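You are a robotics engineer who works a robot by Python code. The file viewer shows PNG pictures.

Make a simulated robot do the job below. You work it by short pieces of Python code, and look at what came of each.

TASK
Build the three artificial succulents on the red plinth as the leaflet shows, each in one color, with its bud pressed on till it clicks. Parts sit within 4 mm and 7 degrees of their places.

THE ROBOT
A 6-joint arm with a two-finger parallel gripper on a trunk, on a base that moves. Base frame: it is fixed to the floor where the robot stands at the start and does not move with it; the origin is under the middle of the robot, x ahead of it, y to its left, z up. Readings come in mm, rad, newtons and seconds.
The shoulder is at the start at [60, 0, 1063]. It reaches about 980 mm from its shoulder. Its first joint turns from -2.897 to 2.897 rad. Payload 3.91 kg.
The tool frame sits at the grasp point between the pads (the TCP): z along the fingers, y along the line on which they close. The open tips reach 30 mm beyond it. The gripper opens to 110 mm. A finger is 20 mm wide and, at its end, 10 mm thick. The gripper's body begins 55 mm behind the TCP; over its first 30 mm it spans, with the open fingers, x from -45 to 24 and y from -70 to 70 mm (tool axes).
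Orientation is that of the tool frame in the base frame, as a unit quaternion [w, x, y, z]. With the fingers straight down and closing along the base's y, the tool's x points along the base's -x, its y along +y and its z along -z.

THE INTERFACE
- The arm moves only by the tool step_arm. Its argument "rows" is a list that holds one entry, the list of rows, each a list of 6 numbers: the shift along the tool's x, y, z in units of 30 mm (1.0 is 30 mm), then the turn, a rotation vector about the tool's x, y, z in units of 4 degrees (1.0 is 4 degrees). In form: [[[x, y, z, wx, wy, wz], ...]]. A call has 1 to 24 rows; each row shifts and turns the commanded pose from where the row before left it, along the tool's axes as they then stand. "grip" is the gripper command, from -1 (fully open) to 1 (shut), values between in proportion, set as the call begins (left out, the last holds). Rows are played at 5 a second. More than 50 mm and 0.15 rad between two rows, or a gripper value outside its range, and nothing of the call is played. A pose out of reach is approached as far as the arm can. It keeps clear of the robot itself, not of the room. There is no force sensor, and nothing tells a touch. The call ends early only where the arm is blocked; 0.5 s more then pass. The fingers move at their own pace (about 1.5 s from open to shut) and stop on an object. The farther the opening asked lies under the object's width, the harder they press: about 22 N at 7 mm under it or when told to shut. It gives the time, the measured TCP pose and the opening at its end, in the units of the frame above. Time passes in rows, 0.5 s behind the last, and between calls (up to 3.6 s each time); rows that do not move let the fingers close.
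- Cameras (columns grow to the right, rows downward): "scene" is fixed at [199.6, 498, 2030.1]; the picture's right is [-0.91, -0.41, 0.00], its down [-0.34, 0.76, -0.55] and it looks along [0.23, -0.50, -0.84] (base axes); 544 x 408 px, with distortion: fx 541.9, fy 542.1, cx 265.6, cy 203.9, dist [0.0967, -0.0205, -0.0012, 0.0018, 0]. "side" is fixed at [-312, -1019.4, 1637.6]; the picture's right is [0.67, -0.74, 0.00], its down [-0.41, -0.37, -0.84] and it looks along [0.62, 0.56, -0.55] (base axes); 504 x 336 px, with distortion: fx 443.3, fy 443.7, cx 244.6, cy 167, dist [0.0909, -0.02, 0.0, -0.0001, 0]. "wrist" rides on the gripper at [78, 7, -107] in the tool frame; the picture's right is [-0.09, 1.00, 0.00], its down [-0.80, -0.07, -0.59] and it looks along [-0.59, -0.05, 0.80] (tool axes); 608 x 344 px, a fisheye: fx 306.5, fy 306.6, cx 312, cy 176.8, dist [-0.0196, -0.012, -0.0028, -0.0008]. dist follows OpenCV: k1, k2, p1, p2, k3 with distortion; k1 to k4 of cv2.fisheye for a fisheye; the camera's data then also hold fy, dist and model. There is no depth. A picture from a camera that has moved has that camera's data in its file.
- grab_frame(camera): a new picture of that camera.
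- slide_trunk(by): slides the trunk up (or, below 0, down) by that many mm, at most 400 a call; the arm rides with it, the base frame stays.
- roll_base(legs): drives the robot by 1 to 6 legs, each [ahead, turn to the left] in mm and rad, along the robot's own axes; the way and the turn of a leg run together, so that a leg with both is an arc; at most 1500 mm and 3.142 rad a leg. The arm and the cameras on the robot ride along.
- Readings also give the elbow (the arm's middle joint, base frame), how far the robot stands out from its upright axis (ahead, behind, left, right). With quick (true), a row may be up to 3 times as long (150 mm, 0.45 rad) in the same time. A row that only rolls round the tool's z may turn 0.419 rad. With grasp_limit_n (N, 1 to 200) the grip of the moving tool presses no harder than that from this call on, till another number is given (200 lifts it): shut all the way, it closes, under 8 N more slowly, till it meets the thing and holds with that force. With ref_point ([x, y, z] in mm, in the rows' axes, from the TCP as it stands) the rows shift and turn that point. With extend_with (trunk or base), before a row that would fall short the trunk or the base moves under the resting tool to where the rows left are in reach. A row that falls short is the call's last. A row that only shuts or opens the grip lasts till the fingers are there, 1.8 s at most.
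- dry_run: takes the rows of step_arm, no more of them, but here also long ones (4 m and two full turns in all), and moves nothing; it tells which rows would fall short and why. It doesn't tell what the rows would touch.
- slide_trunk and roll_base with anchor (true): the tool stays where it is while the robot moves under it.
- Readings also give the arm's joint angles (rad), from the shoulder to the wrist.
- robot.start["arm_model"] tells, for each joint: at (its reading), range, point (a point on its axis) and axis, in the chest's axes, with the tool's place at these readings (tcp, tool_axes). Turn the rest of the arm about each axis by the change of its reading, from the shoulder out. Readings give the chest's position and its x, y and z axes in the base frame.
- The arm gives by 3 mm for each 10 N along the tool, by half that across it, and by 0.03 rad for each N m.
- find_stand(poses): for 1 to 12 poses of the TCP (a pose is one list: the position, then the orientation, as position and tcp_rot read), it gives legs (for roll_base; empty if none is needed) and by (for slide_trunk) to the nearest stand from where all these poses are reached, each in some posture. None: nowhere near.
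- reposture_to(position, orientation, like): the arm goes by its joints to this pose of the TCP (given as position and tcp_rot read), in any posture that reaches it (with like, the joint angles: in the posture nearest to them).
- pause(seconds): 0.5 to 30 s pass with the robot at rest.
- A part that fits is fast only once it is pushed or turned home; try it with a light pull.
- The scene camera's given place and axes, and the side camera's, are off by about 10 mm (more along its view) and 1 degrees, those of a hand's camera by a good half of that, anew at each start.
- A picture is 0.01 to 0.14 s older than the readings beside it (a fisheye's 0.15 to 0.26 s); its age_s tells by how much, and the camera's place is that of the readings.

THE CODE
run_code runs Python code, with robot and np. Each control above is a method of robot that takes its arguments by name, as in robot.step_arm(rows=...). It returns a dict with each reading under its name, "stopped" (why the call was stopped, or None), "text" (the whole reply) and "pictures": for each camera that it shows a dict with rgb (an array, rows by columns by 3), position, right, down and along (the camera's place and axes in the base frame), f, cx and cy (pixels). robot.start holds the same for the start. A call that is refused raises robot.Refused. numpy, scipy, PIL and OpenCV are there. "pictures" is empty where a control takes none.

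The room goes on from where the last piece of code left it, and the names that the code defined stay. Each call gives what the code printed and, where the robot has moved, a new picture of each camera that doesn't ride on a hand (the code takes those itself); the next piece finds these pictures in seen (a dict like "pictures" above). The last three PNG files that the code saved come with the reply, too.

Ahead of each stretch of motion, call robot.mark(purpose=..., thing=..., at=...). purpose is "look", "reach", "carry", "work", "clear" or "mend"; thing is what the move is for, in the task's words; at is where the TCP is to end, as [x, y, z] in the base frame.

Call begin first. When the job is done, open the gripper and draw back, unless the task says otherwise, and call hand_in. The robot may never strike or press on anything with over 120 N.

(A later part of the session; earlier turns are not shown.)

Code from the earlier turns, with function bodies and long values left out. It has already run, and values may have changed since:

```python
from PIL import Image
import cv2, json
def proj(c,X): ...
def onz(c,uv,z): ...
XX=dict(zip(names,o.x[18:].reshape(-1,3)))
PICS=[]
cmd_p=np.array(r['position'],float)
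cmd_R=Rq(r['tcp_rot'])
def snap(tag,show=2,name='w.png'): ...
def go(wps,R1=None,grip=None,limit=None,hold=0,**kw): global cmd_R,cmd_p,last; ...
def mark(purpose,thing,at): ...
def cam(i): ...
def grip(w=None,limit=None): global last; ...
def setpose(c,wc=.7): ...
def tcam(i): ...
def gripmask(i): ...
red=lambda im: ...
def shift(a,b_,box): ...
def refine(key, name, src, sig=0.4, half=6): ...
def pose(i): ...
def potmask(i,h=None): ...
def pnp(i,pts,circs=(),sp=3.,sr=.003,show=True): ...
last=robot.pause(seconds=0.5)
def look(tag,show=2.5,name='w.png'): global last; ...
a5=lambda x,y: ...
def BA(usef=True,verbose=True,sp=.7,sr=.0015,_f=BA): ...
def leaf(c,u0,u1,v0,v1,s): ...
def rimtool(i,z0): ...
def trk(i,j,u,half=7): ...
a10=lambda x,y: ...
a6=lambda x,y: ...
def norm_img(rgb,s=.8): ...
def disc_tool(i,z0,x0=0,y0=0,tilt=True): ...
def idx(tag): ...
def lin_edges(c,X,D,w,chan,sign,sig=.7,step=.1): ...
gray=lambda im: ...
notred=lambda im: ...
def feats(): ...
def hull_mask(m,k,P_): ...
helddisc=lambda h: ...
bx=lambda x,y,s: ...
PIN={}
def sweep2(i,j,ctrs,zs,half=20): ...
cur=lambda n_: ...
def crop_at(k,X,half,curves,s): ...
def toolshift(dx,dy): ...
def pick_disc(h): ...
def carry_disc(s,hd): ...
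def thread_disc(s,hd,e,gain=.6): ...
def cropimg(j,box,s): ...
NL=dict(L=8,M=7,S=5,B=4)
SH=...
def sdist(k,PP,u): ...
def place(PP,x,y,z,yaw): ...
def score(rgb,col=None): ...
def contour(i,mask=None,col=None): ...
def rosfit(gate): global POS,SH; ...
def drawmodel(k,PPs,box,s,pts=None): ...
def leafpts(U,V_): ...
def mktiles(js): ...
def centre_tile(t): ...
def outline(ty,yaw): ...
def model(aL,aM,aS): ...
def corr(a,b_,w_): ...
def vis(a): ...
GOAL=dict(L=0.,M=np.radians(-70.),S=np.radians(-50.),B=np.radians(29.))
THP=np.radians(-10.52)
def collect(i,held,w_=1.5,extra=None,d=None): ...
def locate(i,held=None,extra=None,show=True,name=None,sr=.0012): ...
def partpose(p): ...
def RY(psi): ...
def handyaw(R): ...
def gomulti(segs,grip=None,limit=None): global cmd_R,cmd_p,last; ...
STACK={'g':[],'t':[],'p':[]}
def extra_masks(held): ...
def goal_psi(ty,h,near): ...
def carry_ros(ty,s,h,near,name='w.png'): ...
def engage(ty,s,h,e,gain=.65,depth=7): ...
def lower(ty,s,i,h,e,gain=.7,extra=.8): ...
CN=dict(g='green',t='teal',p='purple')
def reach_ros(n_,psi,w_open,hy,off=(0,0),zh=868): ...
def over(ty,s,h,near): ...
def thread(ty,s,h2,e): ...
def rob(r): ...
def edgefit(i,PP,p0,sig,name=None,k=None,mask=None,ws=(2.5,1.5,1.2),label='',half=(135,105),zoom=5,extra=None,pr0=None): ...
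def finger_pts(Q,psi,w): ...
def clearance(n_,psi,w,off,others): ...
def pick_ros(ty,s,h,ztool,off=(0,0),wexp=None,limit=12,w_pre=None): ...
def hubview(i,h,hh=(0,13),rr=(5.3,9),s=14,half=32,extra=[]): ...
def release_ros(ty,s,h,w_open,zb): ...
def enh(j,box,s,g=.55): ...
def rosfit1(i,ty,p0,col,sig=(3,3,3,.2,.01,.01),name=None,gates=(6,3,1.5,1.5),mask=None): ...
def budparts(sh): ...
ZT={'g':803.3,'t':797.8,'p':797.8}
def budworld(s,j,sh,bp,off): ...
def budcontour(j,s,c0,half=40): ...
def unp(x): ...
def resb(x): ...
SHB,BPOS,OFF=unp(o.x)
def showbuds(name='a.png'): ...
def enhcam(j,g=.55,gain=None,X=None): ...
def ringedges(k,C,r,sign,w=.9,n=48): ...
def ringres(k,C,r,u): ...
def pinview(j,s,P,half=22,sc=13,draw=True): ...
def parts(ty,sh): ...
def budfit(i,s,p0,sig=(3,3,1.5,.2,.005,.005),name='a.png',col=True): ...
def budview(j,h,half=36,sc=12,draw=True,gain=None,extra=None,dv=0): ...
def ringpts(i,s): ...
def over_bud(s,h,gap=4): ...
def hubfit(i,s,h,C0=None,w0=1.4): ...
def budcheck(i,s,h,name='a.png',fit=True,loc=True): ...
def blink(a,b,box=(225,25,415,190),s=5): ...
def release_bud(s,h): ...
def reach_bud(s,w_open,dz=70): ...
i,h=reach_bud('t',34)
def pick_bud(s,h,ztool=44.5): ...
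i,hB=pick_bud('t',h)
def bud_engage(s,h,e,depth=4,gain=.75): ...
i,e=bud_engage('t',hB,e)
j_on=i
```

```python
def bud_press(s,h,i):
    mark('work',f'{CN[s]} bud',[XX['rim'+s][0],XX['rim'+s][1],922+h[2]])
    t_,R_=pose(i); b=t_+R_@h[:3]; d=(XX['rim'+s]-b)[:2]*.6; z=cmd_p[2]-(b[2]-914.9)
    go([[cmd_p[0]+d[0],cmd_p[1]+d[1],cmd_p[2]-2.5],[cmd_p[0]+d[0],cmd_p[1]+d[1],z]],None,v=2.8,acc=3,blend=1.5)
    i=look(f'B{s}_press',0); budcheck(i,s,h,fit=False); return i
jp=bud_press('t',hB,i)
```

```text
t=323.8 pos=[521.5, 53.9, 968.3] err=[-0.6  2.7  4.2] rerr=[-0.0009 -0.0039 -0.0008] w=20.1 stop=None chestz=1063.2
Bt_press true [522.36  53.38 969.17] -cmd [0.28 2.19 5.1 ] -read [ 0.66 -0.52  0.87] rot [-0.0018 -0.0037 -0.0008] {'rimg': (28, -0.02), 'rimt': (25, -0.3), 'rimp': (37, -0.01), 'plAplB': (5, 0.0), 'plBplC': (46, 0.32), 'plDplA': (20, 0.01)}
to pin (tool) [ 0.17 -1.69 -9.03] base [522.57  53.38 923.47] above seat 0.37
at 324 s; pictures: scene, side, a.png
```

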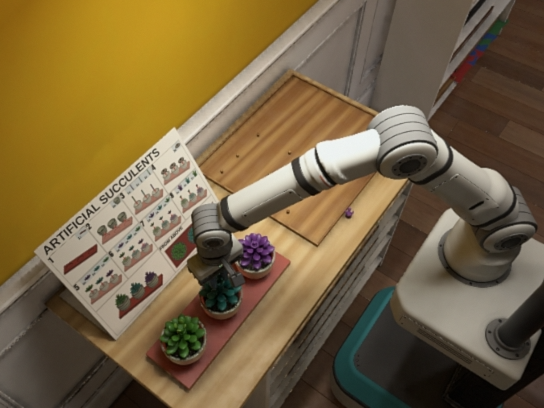

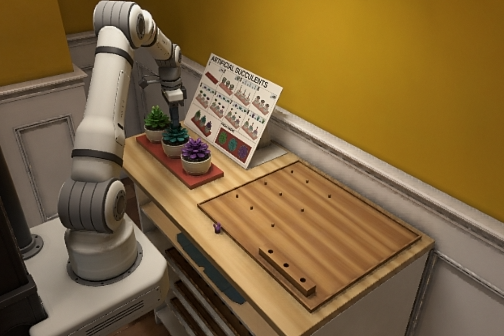

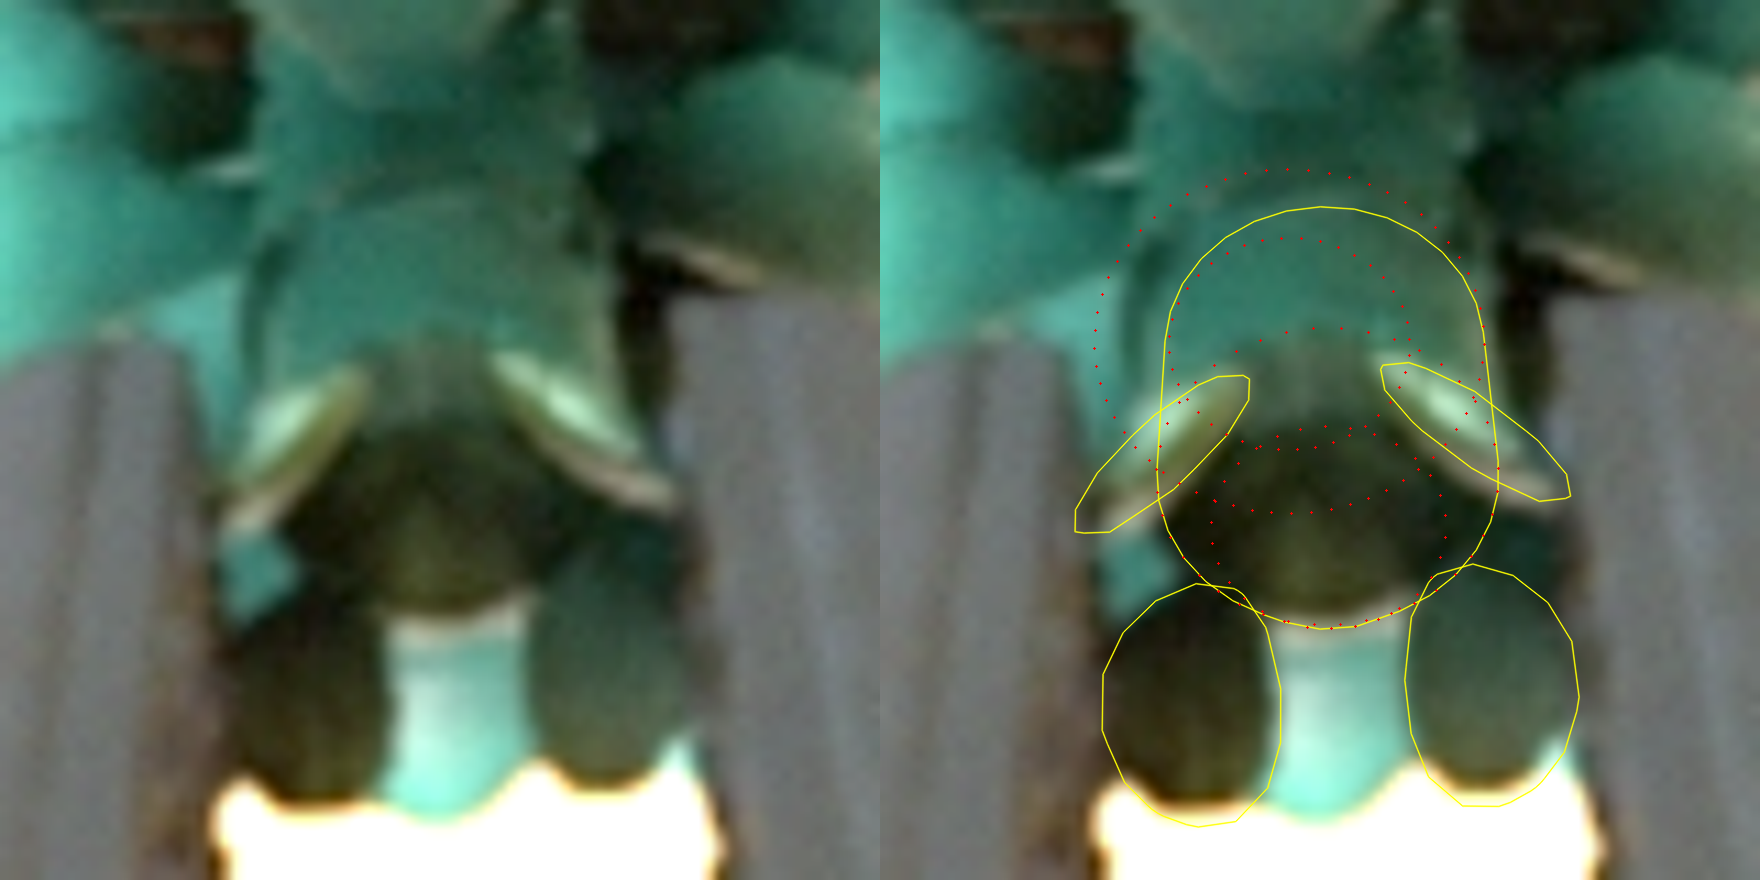

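```python
def stackfit(i,s,ty,z0,name=None):
    t_,R_=pose(i); yaw=[y for t,z,y in STACK[s] if t==ty][0]-THP-handyaw(R_); g=R_.T@(np.r_[XX['rim'+s][:2],z0]-t_)
    m=gripmask(i).copy(); kt=tcam(i)
    for t2,z2,y2 in STACK[s]:
        if z2>[z for t,z,y in STACK[s] if t==ty][0]:
            for P_ in place(parts(t2,SH[t2]),*XX['rim'+s][:2],z2+z0-[z for t,z,y in STACK[s] if t==ty][0],y2): cv2.fillConvexPoly(m,cv2.convexHull(np.round(proj(cam(i),P_)).astype(np.int32)),1)
    m=cv2.dilate(m,np.ones((5,5),np.uint8))
    q=edgefit(i,parts(ty,SH[ty]),[*g,yaw,0,0],(1.5,1.5,4,.1,.005,.005),name,mask=m,ws=(3.5,2.5,1.5,1.2),label=PICS[i]['tag']+' '+ty)
    b=t_+R_@q[:3]; per=2*np.pi/NL[ty]; print('   base',b.round(2),'off',(b-XX['rim'+s])[:2].round(2),'yaw err',np.degrees((handyaw(R_)+q[3]-GOAL[ty]+per/2)%per-per/2).round(1)); return b
def bud_pull(s,h,jp,free,lift=6.):
    comp=pose(jp)[0][2]-cmd_p[2]-free; print('give',round(comp,1))
    go([cmd_p+[0,0,comp+lift]],None,v=3.2,acc=3)
    i=look(f'B{s}_pull',0); budcheck(i,s,h,fit=False); return i
i=bud_pull('t',hB,jp,-3.3)
Image.fromarray(blink(j_on,i)).save('b.png')
for j in(j_on,jp,i): stackfit(j,'t','L',885.5 if j!=i else 887)
```

```text
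give 8.4
t=325.7 pos=[521.5, 53.3, 973.3] err=[-0.6  2.1 -5.2] rerr=[-0.0028 -0.0035 -0.0008] w=20.1 stop=None chestz=1063.4
Bt_pull true [521.8   53.03 975.21] -cmd [-0.27  1.84 -3.26] -read [ 0.2  -0.37  1.91] rot [-0.0023 -0.0018 -0.0002] {'rimg': (24, -0.01), 'rimt': (25, -0.15), 'rimp': (34, -0.09), 'plAplB': (5, -0.23), 'plBplC': (46, 0.32), 'plDplA': (20, 0.13)}
to pin (tool) [-0.22 -1.09 -2.98] base [521.93  53.02 929.51] above seat 6.41
Bt_on L edge fit [ 0.61  0.56 89.1 ] yaw 14.9 tilt [-0.3  0.4] infl -0.31 n 232 med 0.27
   base [521.29  52.78 884.24] off [-0.13 -0.63] yaw err -0.2
Bt_press L edge fit [ 0.68 -0.87 85.71] yaw 14.9 tilt [-0.2  0.2] infl -0.05 n 234 med 0.24
   base [521.67  52.73 883.46] off [ 0.25 -0.68] yaw err -0.3
Bt_pull L edge fit [ 1.26 -0.24 88.09] yaw 14.9 tilt [-0.2  0.3] infl -0.31 n 243 med 0.29
   base [520.72  53.17 887.12] off [-0.7  -0.25] yaw err -0.3
at 326 s; pictures: scene, side, a.png, b.png
```

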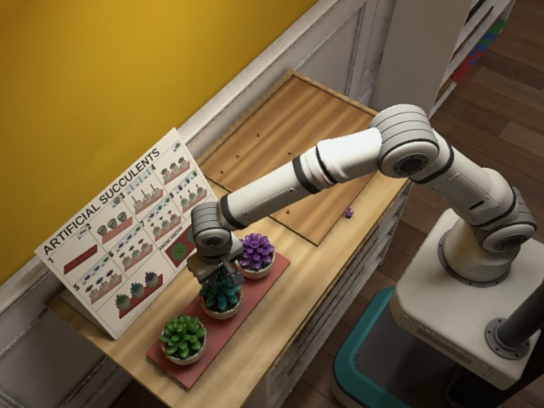

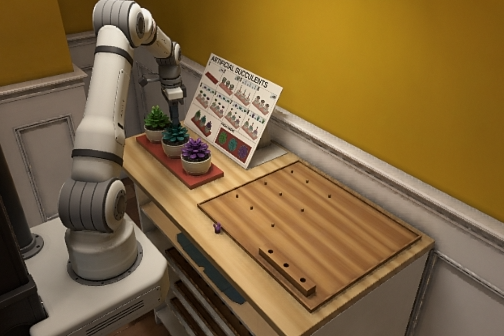

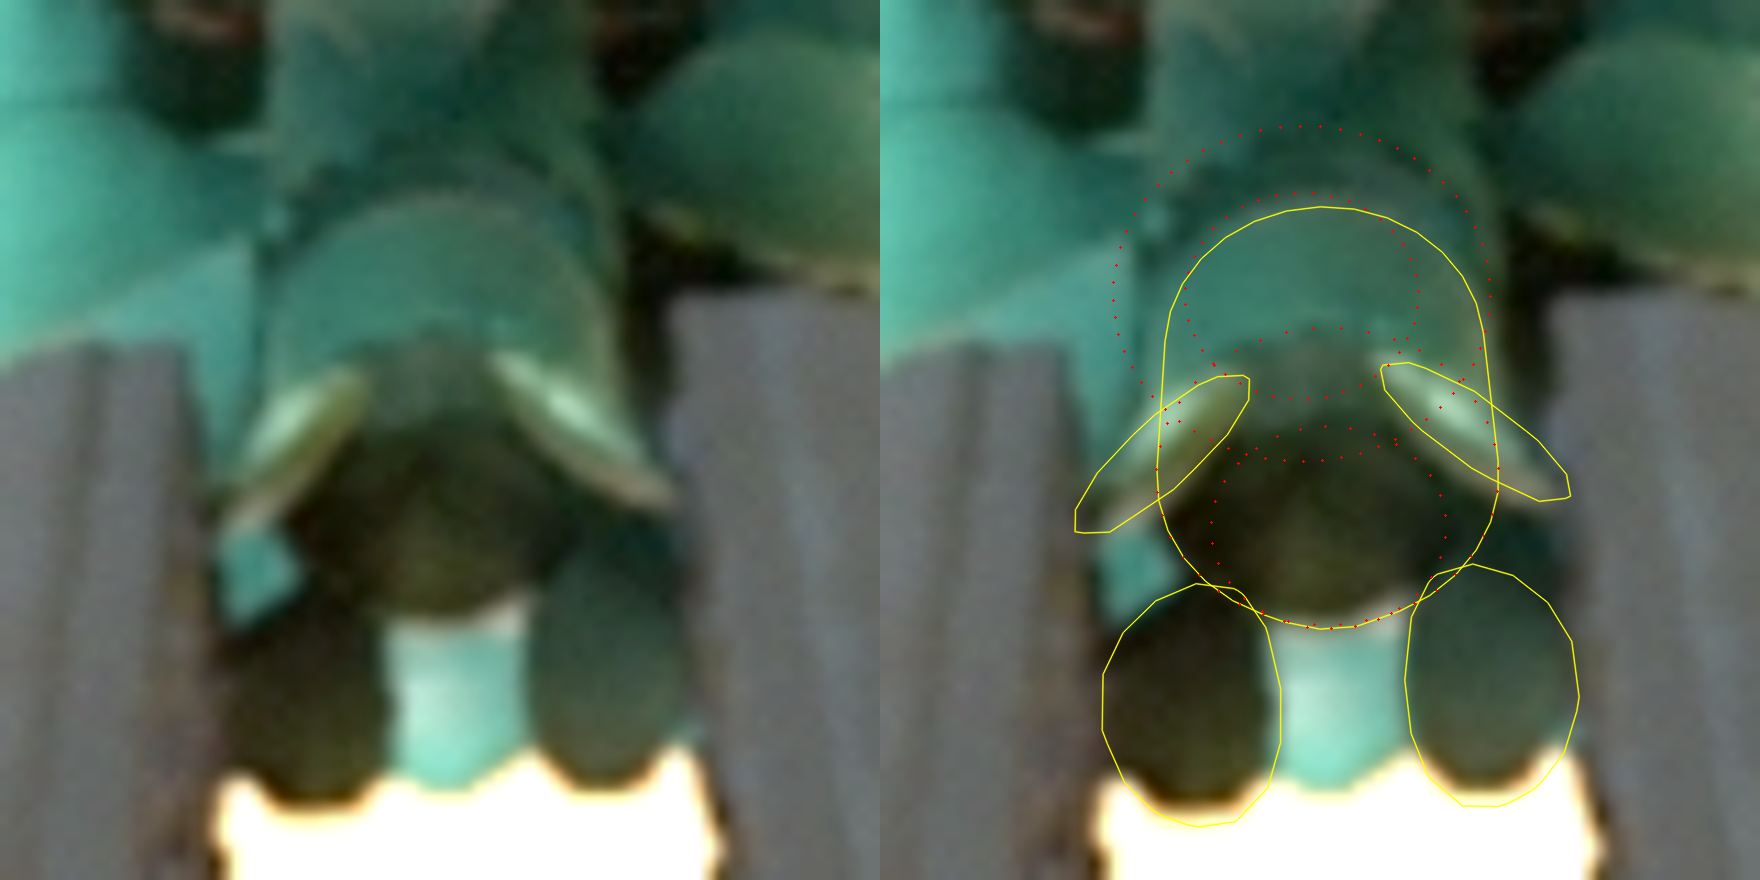

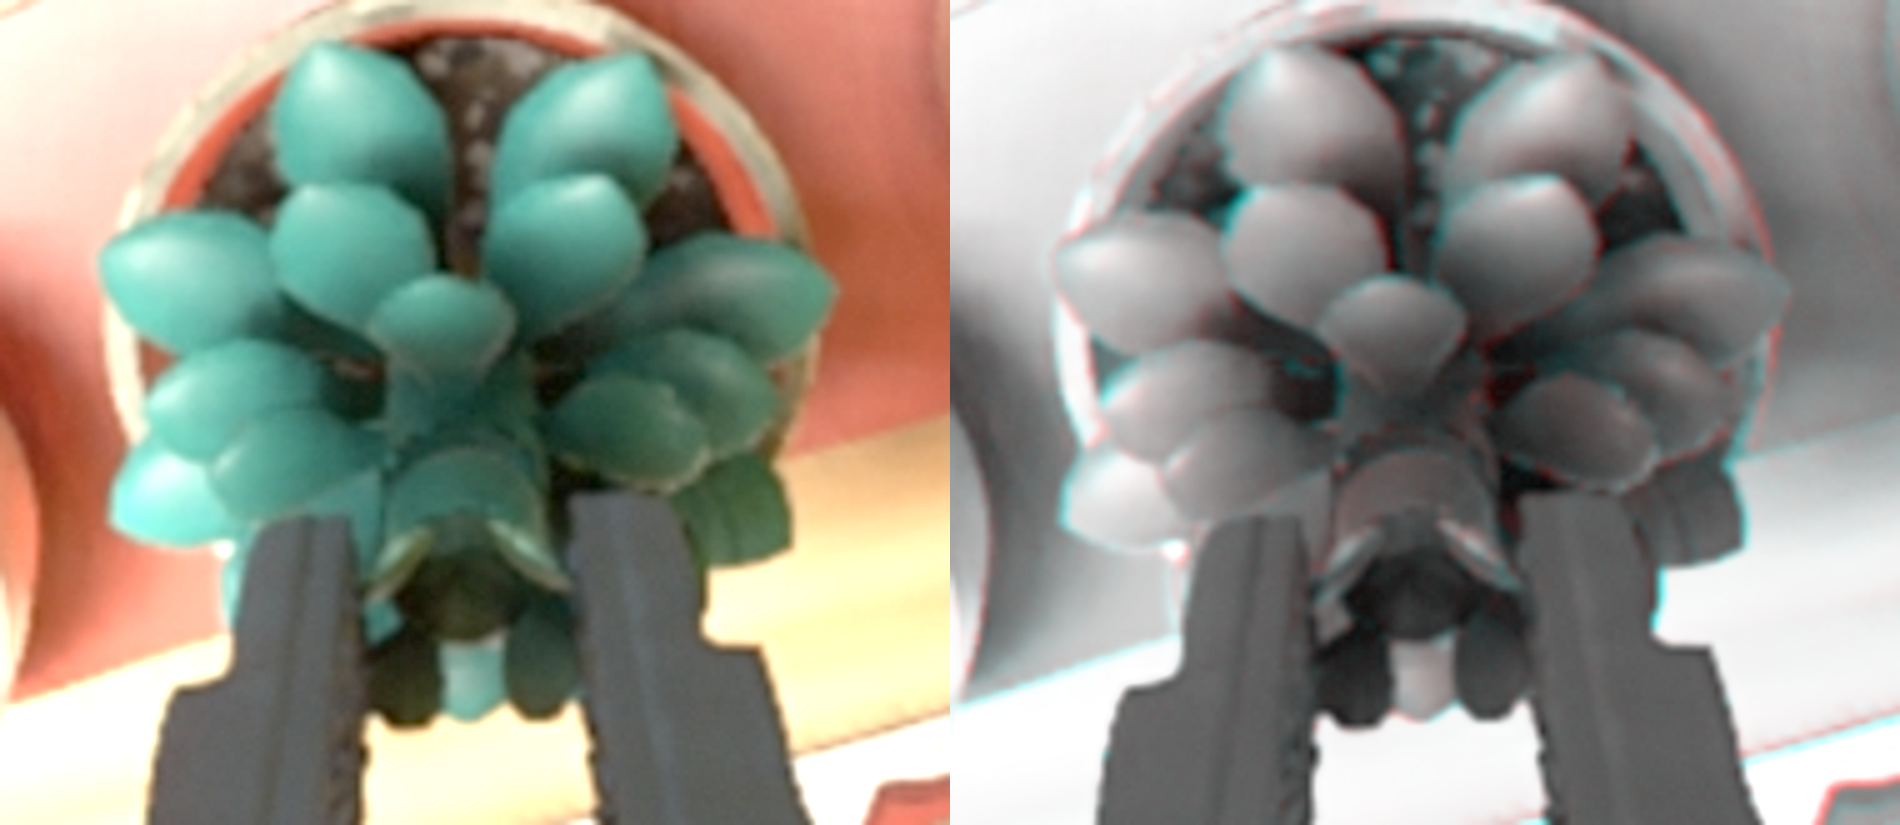

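```python
for t,z in(('Bg_on',885),('Bg_press2',885),('Bg_pull',885),('Bg_pull2',893),('Bg_back',885)): stackfit(idx(t),'g','L',z)
print()
for z in(883,885,887): stackfit(i,'t','L',z)
for j in(j_on,jp,i): stackfit(j,'t','M',898.5)
```

```text
Bg_on L edge fit [-1.47 -0.84 86.03] yaw 15.1 tilt [ 0.1 -0.1] infl -0.15 n 232 med 0.28
   base [544.59 182.3  884.04] off [-0.76  0.98] yaw err -0.2
Bg_press2 L edge fit [-0.07 -0.54 81.32] yaw 15.1 tilt [ 0. -0.] infl 0.05 n 226 med 0.26
   base [544.96 181.91 882.93] off [-0.39  0.59] yaw err -0.2
Bg_pull L edge fit [-0.06 -1.05 84.39] yaw 14.9 tilt [0.1 0.1] infl 0.06 n 226 med 0.26
   base [544.42 181.21 883.  ] off [-0.93 -0.11] yaw err -0.5
Bg_pull2 L edge fit [ 0.08 -1.04 84.13] yaw 14.9 tilt [-0.   0.1] infl -0.11 n 223 med 0.25
   base [544.15 181.34 891.71] off [-1.2   0.02] yaw err -0.4
Bg_back L edge fit [ 0.68 -0.7  81.22] yaw 15.0 tilt [-0.2 -0.1] infl -0.12 n 240 med 0.26
   base [544.04 181.83 883.8 ] off [-1.31  0.51] yaw err -0.4

Bt_pull L edge fit [ 1.27 -0.23 88.06] yaw 14.9 tilt [-0.2  0.3] infl -0.32 n 241 med 0.28
   base [520.72  53.17 887.15] off [-0.7  -0.25] yaw err -0.3
Bt_pull L edge fit [ 1.32 -0.23 87.95] yaw 14.9 tilt [-0.3  0.3] infl -0.37 n 243 med 0.27
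   base [520.67  53.19 887.26] off [-0.75 -0.22] yaw err -0.3
Bt_pull L edge fit [ 1.26 -0.24 88.09] yaw 14.9 tilt [-0.2  0.3] infl -0.31 n 243 med 0.29
   base [520.72  53.17 887.12] off [-0.7  -0.25] yaw err -0.3
Bt_on M edge fit [ 0.69  0.7  73.94] yaw 47.9 tilt [0.  0.3] infl 0.2 n 175 med 0.3
   base [521.25  53.   899.4 ] off [-0.17 -0.42] yaw err -0.1
Bt_press M edge fit [ 0.76 -0.44 71.18] yaw 48.0 tilt [0.2 0.4] infl 0.31 n 180 med 0.34
   base [521.74  53.19 897.98] off [ 0.32 -0.23] yaw err -0.1
Bt_pull M edge fit [ 0.95  0.02 74.41] yaw 48.0 tilt [0.1 0.3] infl 0.2 n 185 med 0.31
   base [521.09  53.29 900.79] off [-0.33 -0.13] yaw err -0.1
at 326 s; pictures: none, as the robot has not moved
```

```python
def bud_back(s,h,i,jp):
    dz=pose(i)[0][2]-pose(jp)[0][2]
    go([cmd_p-[0,0,dz+.3]],None,v=3.2,acc=3)
    j=look(f'B{s}_back',0); budcheck(j,s,h,fit=False); b=stackfit(j,s,'L',884.5); return j,b
j,b=bud_back('t',hB,i,jp)
assert b[2]<885.3
release_bud('t',hB)
```

```text
t=327.0 pos=[522.9, 52.9, 969.7] err=[ 0.8  1.7 -2.4] rerr=[-0.0024 -0.0015 -0.0008] w=20.1 stop=None chestz=1063.5
Bt_back true [521.88  52.92 969.74] -cmd [-0.2   1.73 -2.38] -read [-0.82  0.22 -0.06] rot [-0.002  -0.0011 -0.0002] {'rimg': (25, -0.01), 'rimt': (27, -0.29), 'rimp': (40, -0.0), 'plAplB': (5, -0.15), 'plBplC': (46, 0.32), 'plDplA': (20, 0.0)}
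to pin (tool) [-0.15 -1.02 -8.45] base [521.97  52.92 924.05] above seat 0.95
Bt_back L edge fit [ 1.04  0.13 85.49] yaw 14.9 tilt [-0.3  0.2] infl -0.28 n 227 med 0.25
   base [521.08  53.32 884.25] off [-0.34 -0.1 ] yaw err -0.3
t=328.3 pos=[522.8, 52.7, 969.5] err=[ 0.7  1.5 -2.6] rerr=[-0.0024 -0.0015 -0.0008] w=34.1 stop=None chestz=1063.5
Bt_rel true [521.98  52.9  969.39] -cmd [-0.09  1.72 -2.73] -read [-0.82  0.2  -0.11] rot [-0.0017 -0.0009 -0.0003] {'rimg': (26, 0.01), 'rimt': (27, -0.3), 'rimp': (37, -0.01), 'plAplB': (5, -0.08), 'plBplC': (46, 0.41), 'plDplA': (15, 0.09)}
base [522.07  52.91 922.2 ] off [ 0.65 -0.51] yaw 29.7
at 328 s; pictures: scene, side, a.png, b.png
```

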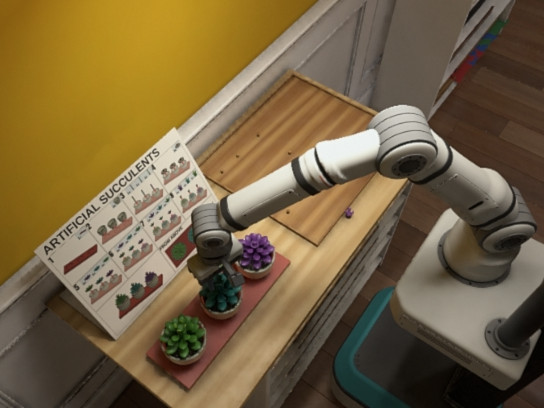

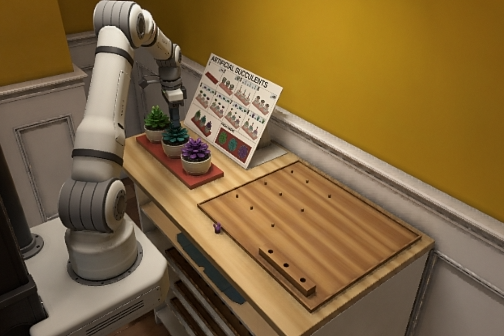

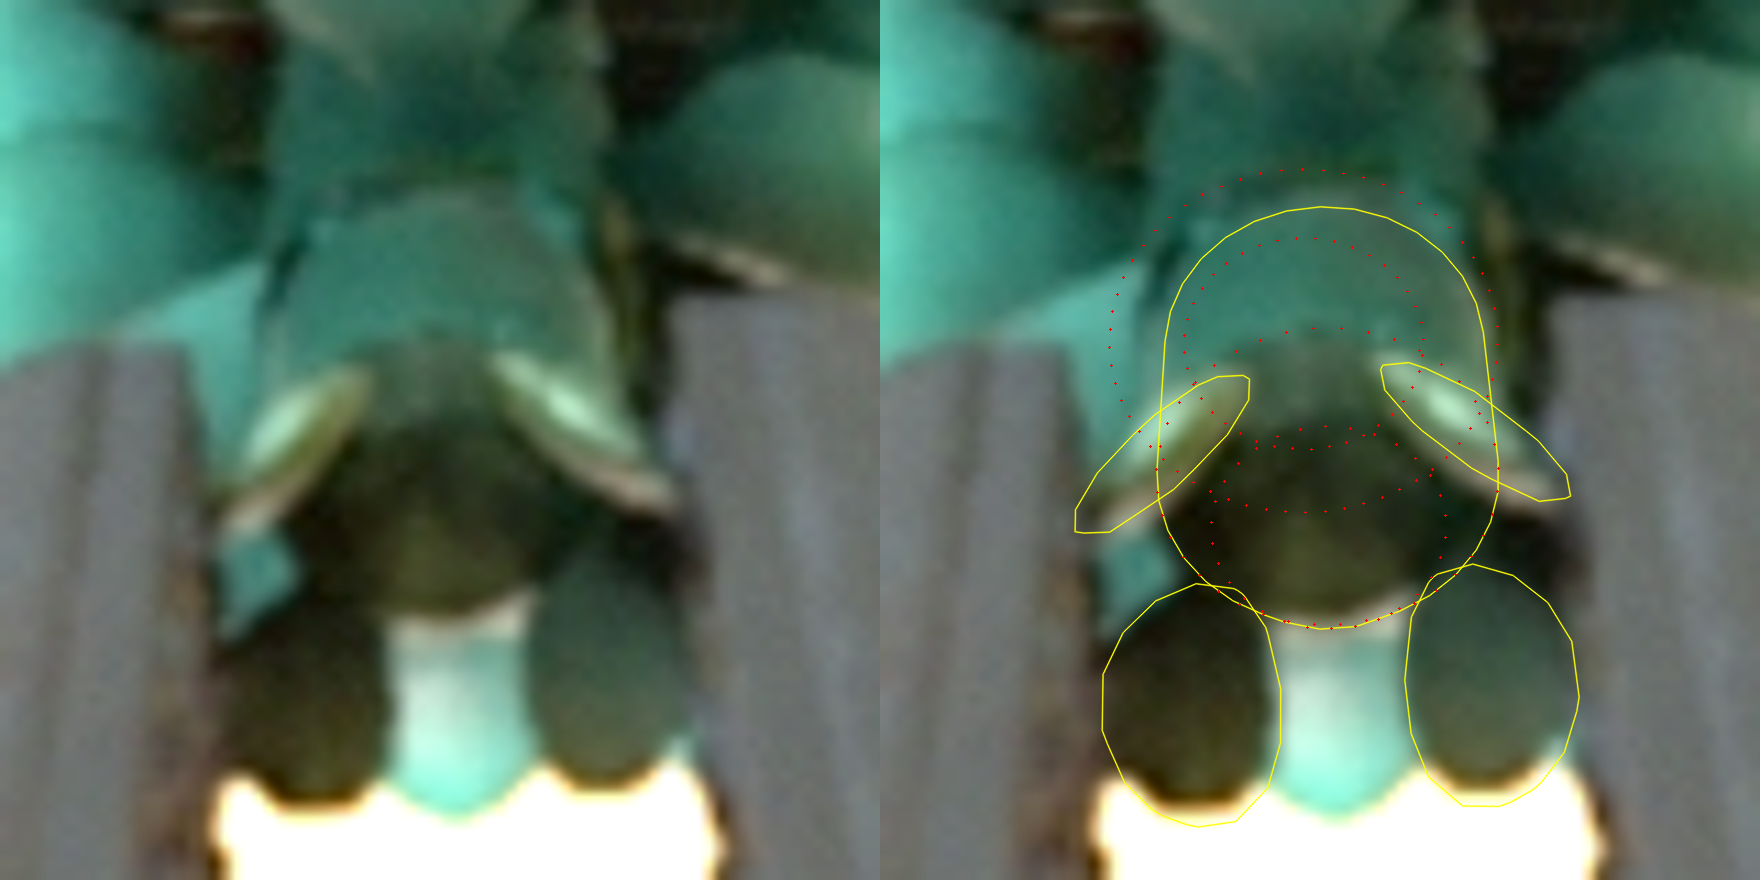

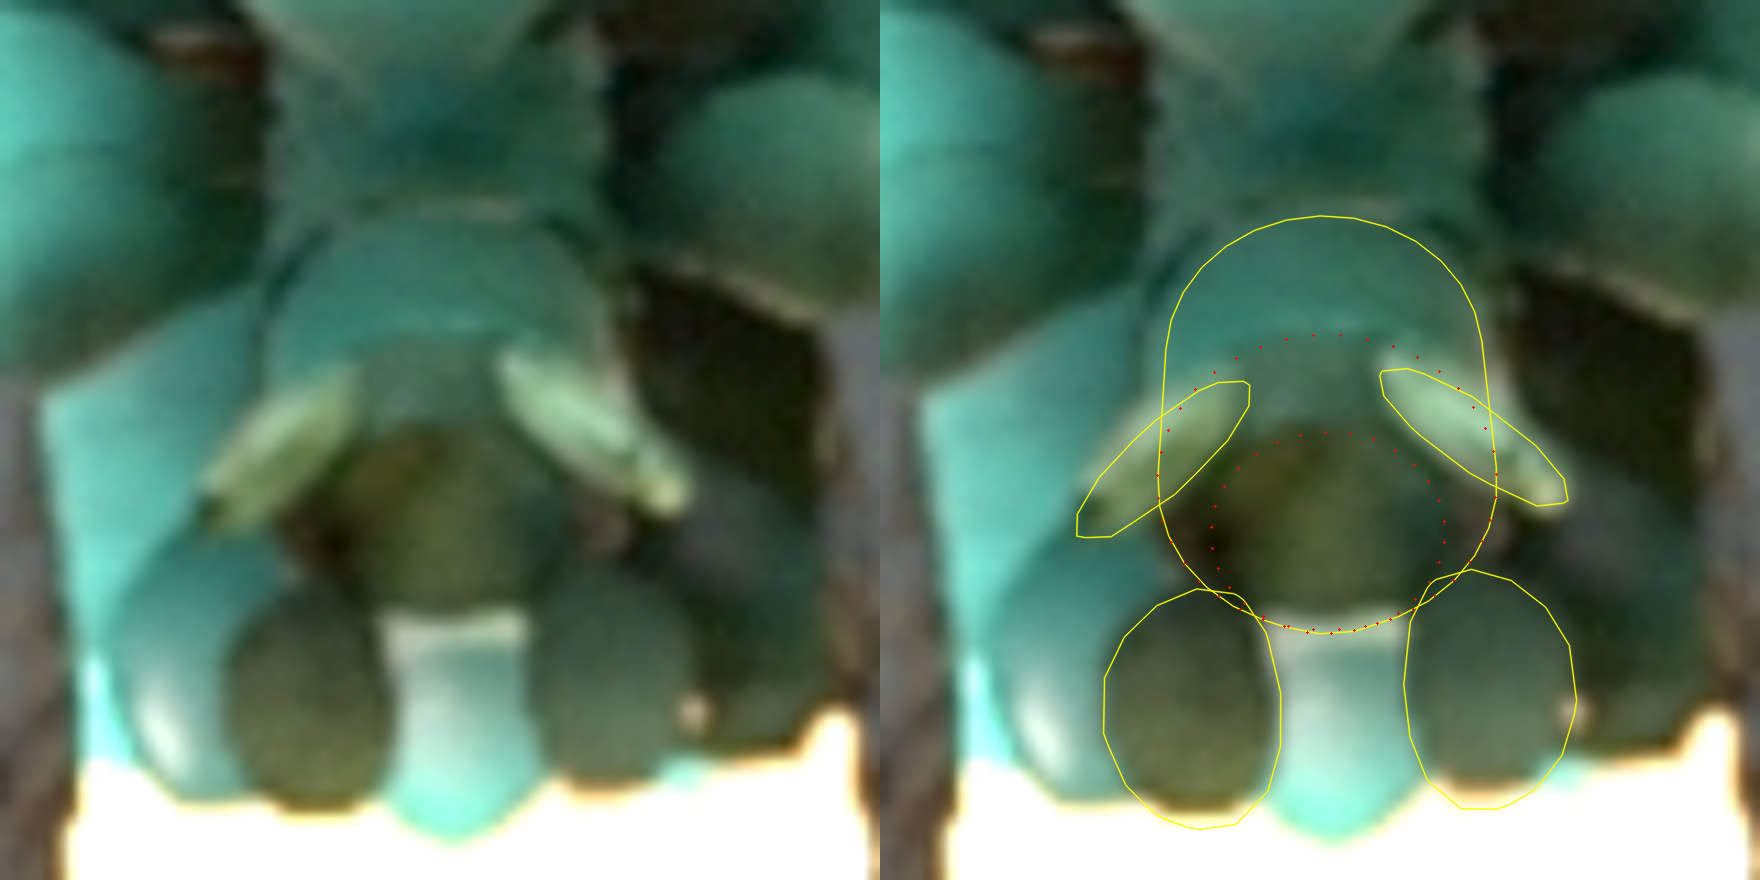

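```python
ZT['p']=797.0
BPOS['p'][:2]+=np.array([.6,1.2])
i,h=reach_bud('p',34)
```

```text
t=331.7 pos=[338.3, -327.0, 865.9] err=[-2.8  3.5 -4.6] rerr=[-0.0024 -0.0015 -0.0043] w=34.1 stop=None chestz=1063.5
bud colour fit [-1.92 -0.65 69.49] yaw 42.1 tilt [-0.2 -0.1] n 96 med 0.38
Bp_hover edge fit [-2.   -0.83 69.49] yaw 44.7 tilt [-0.2 -0.4] infl 0.47 n 98 med 0.14
at 332 s; pictures: scene, side, w.png, a.png
```

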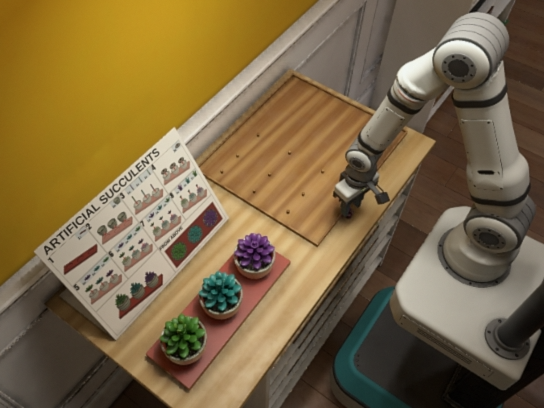

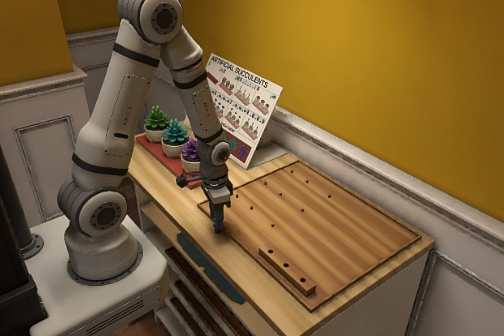

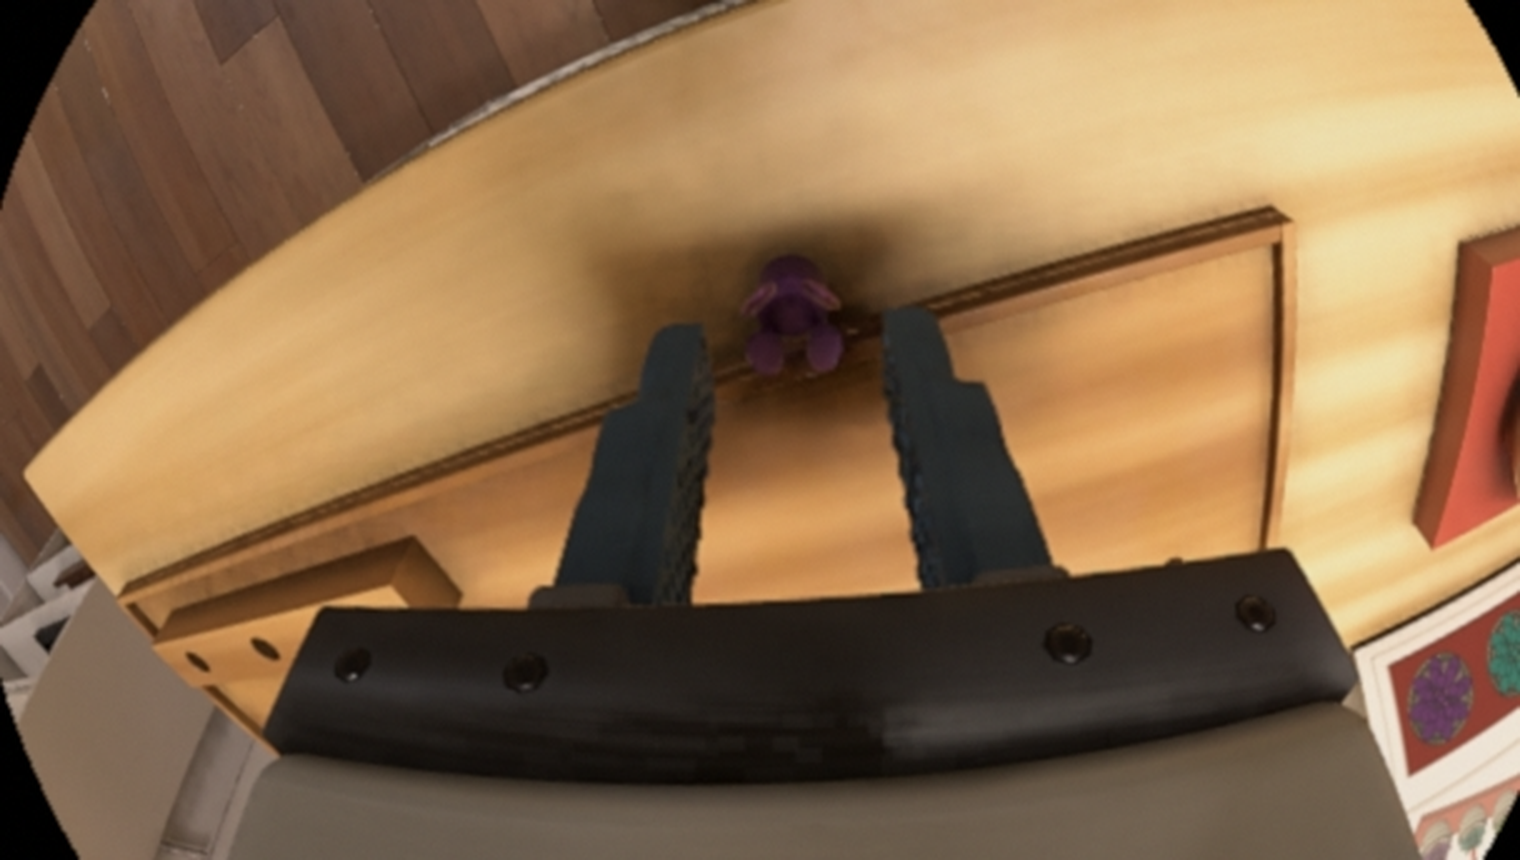

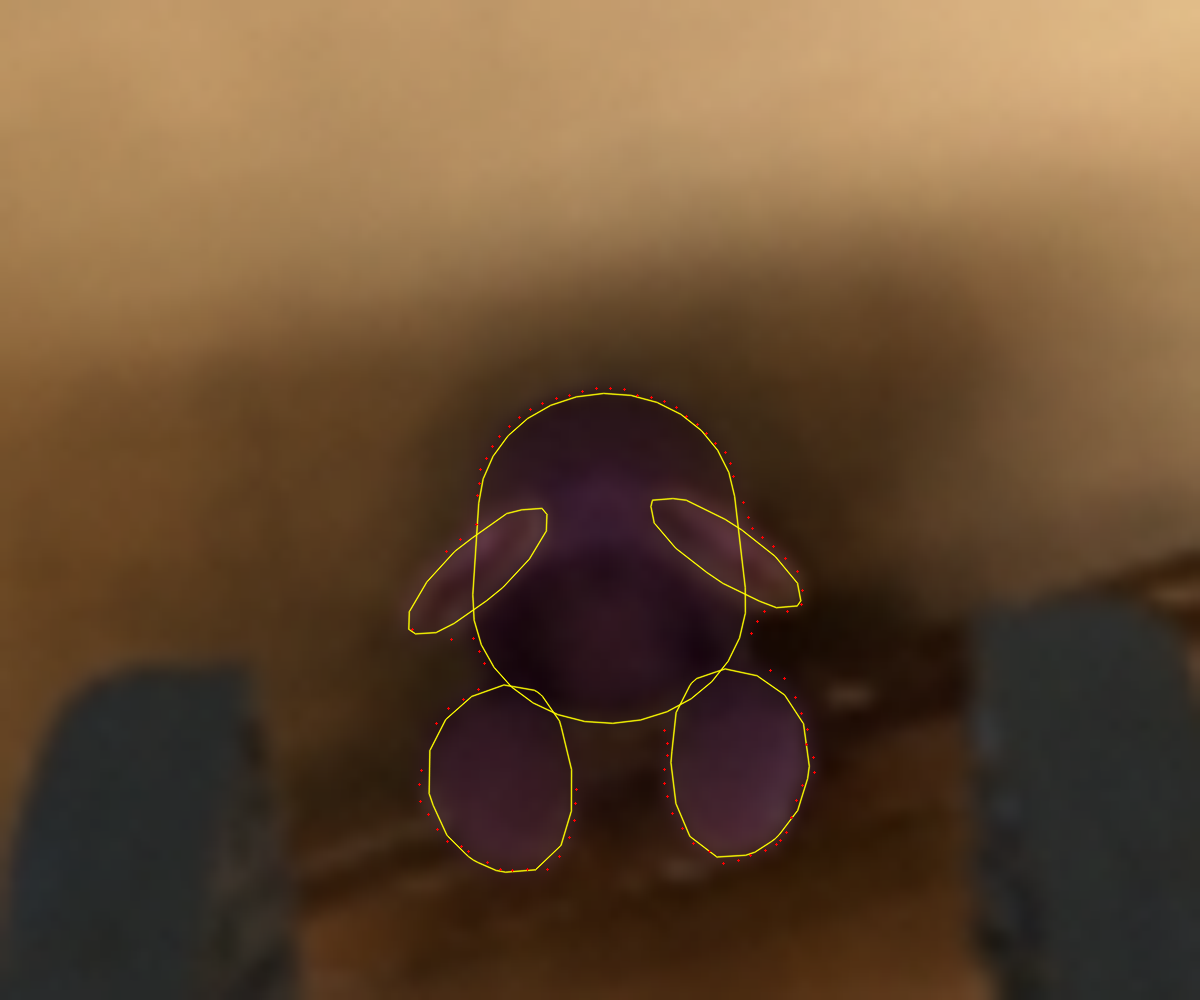

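```python
J=[idx(t) for t in('Bt_hover','Bt_grip','Bp_hover','Bg_grip')]
G_=np.array([375,-200,805.])
X0=onz(cam(J[0]),np.array([[1066/2.5,276/2.5]]),807)[0]; print(X0)
Image.fromarray(np.hstack([crop_at(cam(j),X0[None],22,[np.array([[X0[0],X0[1],z] for z in(797,802,807,812)])],10) for j in J])).save('a.png')
for j in J: print(proj(cam(j),X0[None])[0].round(1))
```

```text
[ 381.87999179 -202.4096658   807.        ]
[426.4 110.4]
[436.8 130. ]
[516.   87.8]
[592.2  11.6]
at 332 s; pictures: a.png
```

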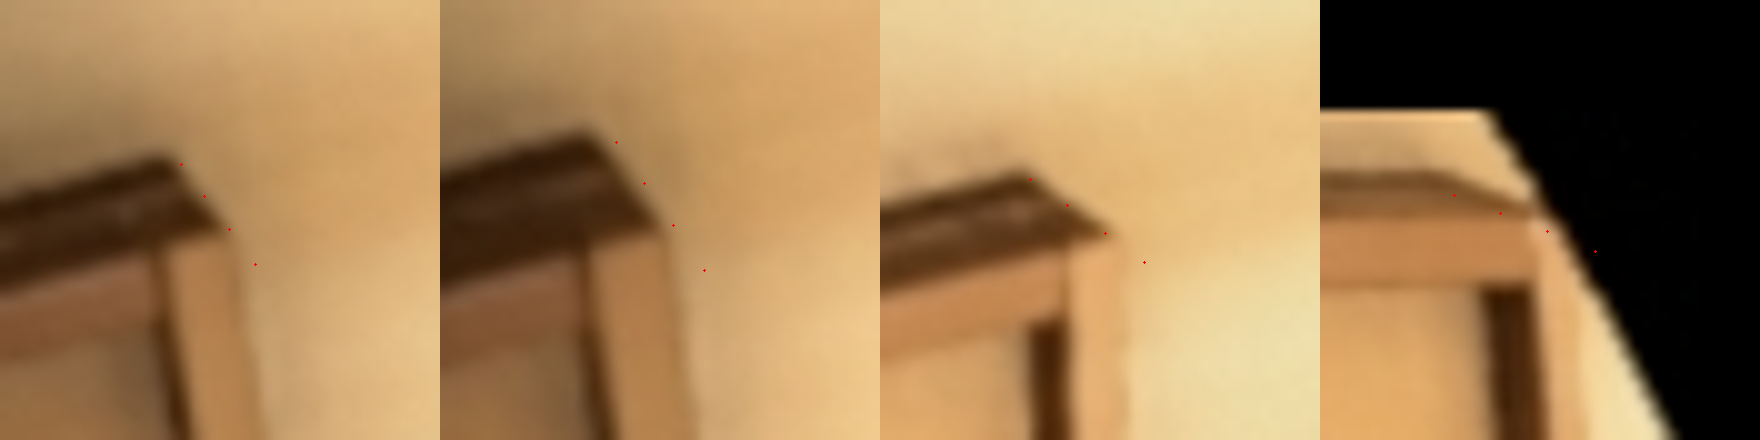

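```python
i,hB=pick_bud('p',h,45.3)
assert abs(hB[0])<2.5
hB[1]=.1; hB[3]=np.radians(44.9); hB[4:]=0
print('z by table height',last['position'][2]+.5-796.7)
i,e=over_bud('p',hB)
```

```text
t=333.3 pos=[341.2, -329.5, 842.5] err=[-1.1  2.3 -3.8] rerr=[-0.0024 -0.0015 -0.0043] w=34.1 stop=None chestz=1063.5
t=334.1 pos=[341.5, -329.9, 842.8] err=[-0.8  1.9 -3.5] rerr=[-0.0028 -0.0035 -0.0043] w=20.1 stop=None chestz=1063.5
z 45.69
 edge fit [ 1.01 -0.11 45.69] yaw 44.7 tilt [ 0. -0.] infl 0.72 n 71 med 0.26
z by table height 46.59999999999991
t=337.2 pos=[498.7, -73.9, 979.2] err=[ 0.   2.1 -4.8] rerr=[-0.0019  0.0004 -0.0008] w=20.2 stop=None chestz=1063.5
Bp_over true [498.4  -74.72 980.73] -cmd [-0.27  1.27 -3.25] -read [ 0.   -0.52  1.43] rot [-0.0006 -0.0007 -0.001 ] {'rimg': (25, 0.0), 'rimt': (26, -0.05), 'rimp': (29, -0.14), 'plAplB': (11, 0.1), 'plBplC': (14, 0.33), 'plDplA': (18, -0.05)}
hub seen at [496.83 -74.31] vs stored [0.02 0.55] [24, 22] med 0.09
to pin (tool) [ 0.62 -0.41  2.55] base [497.57 -74.21 935.05] above seat 11.95
at 338 s; pictures: scene, side, b.png, w.png, a.png
```

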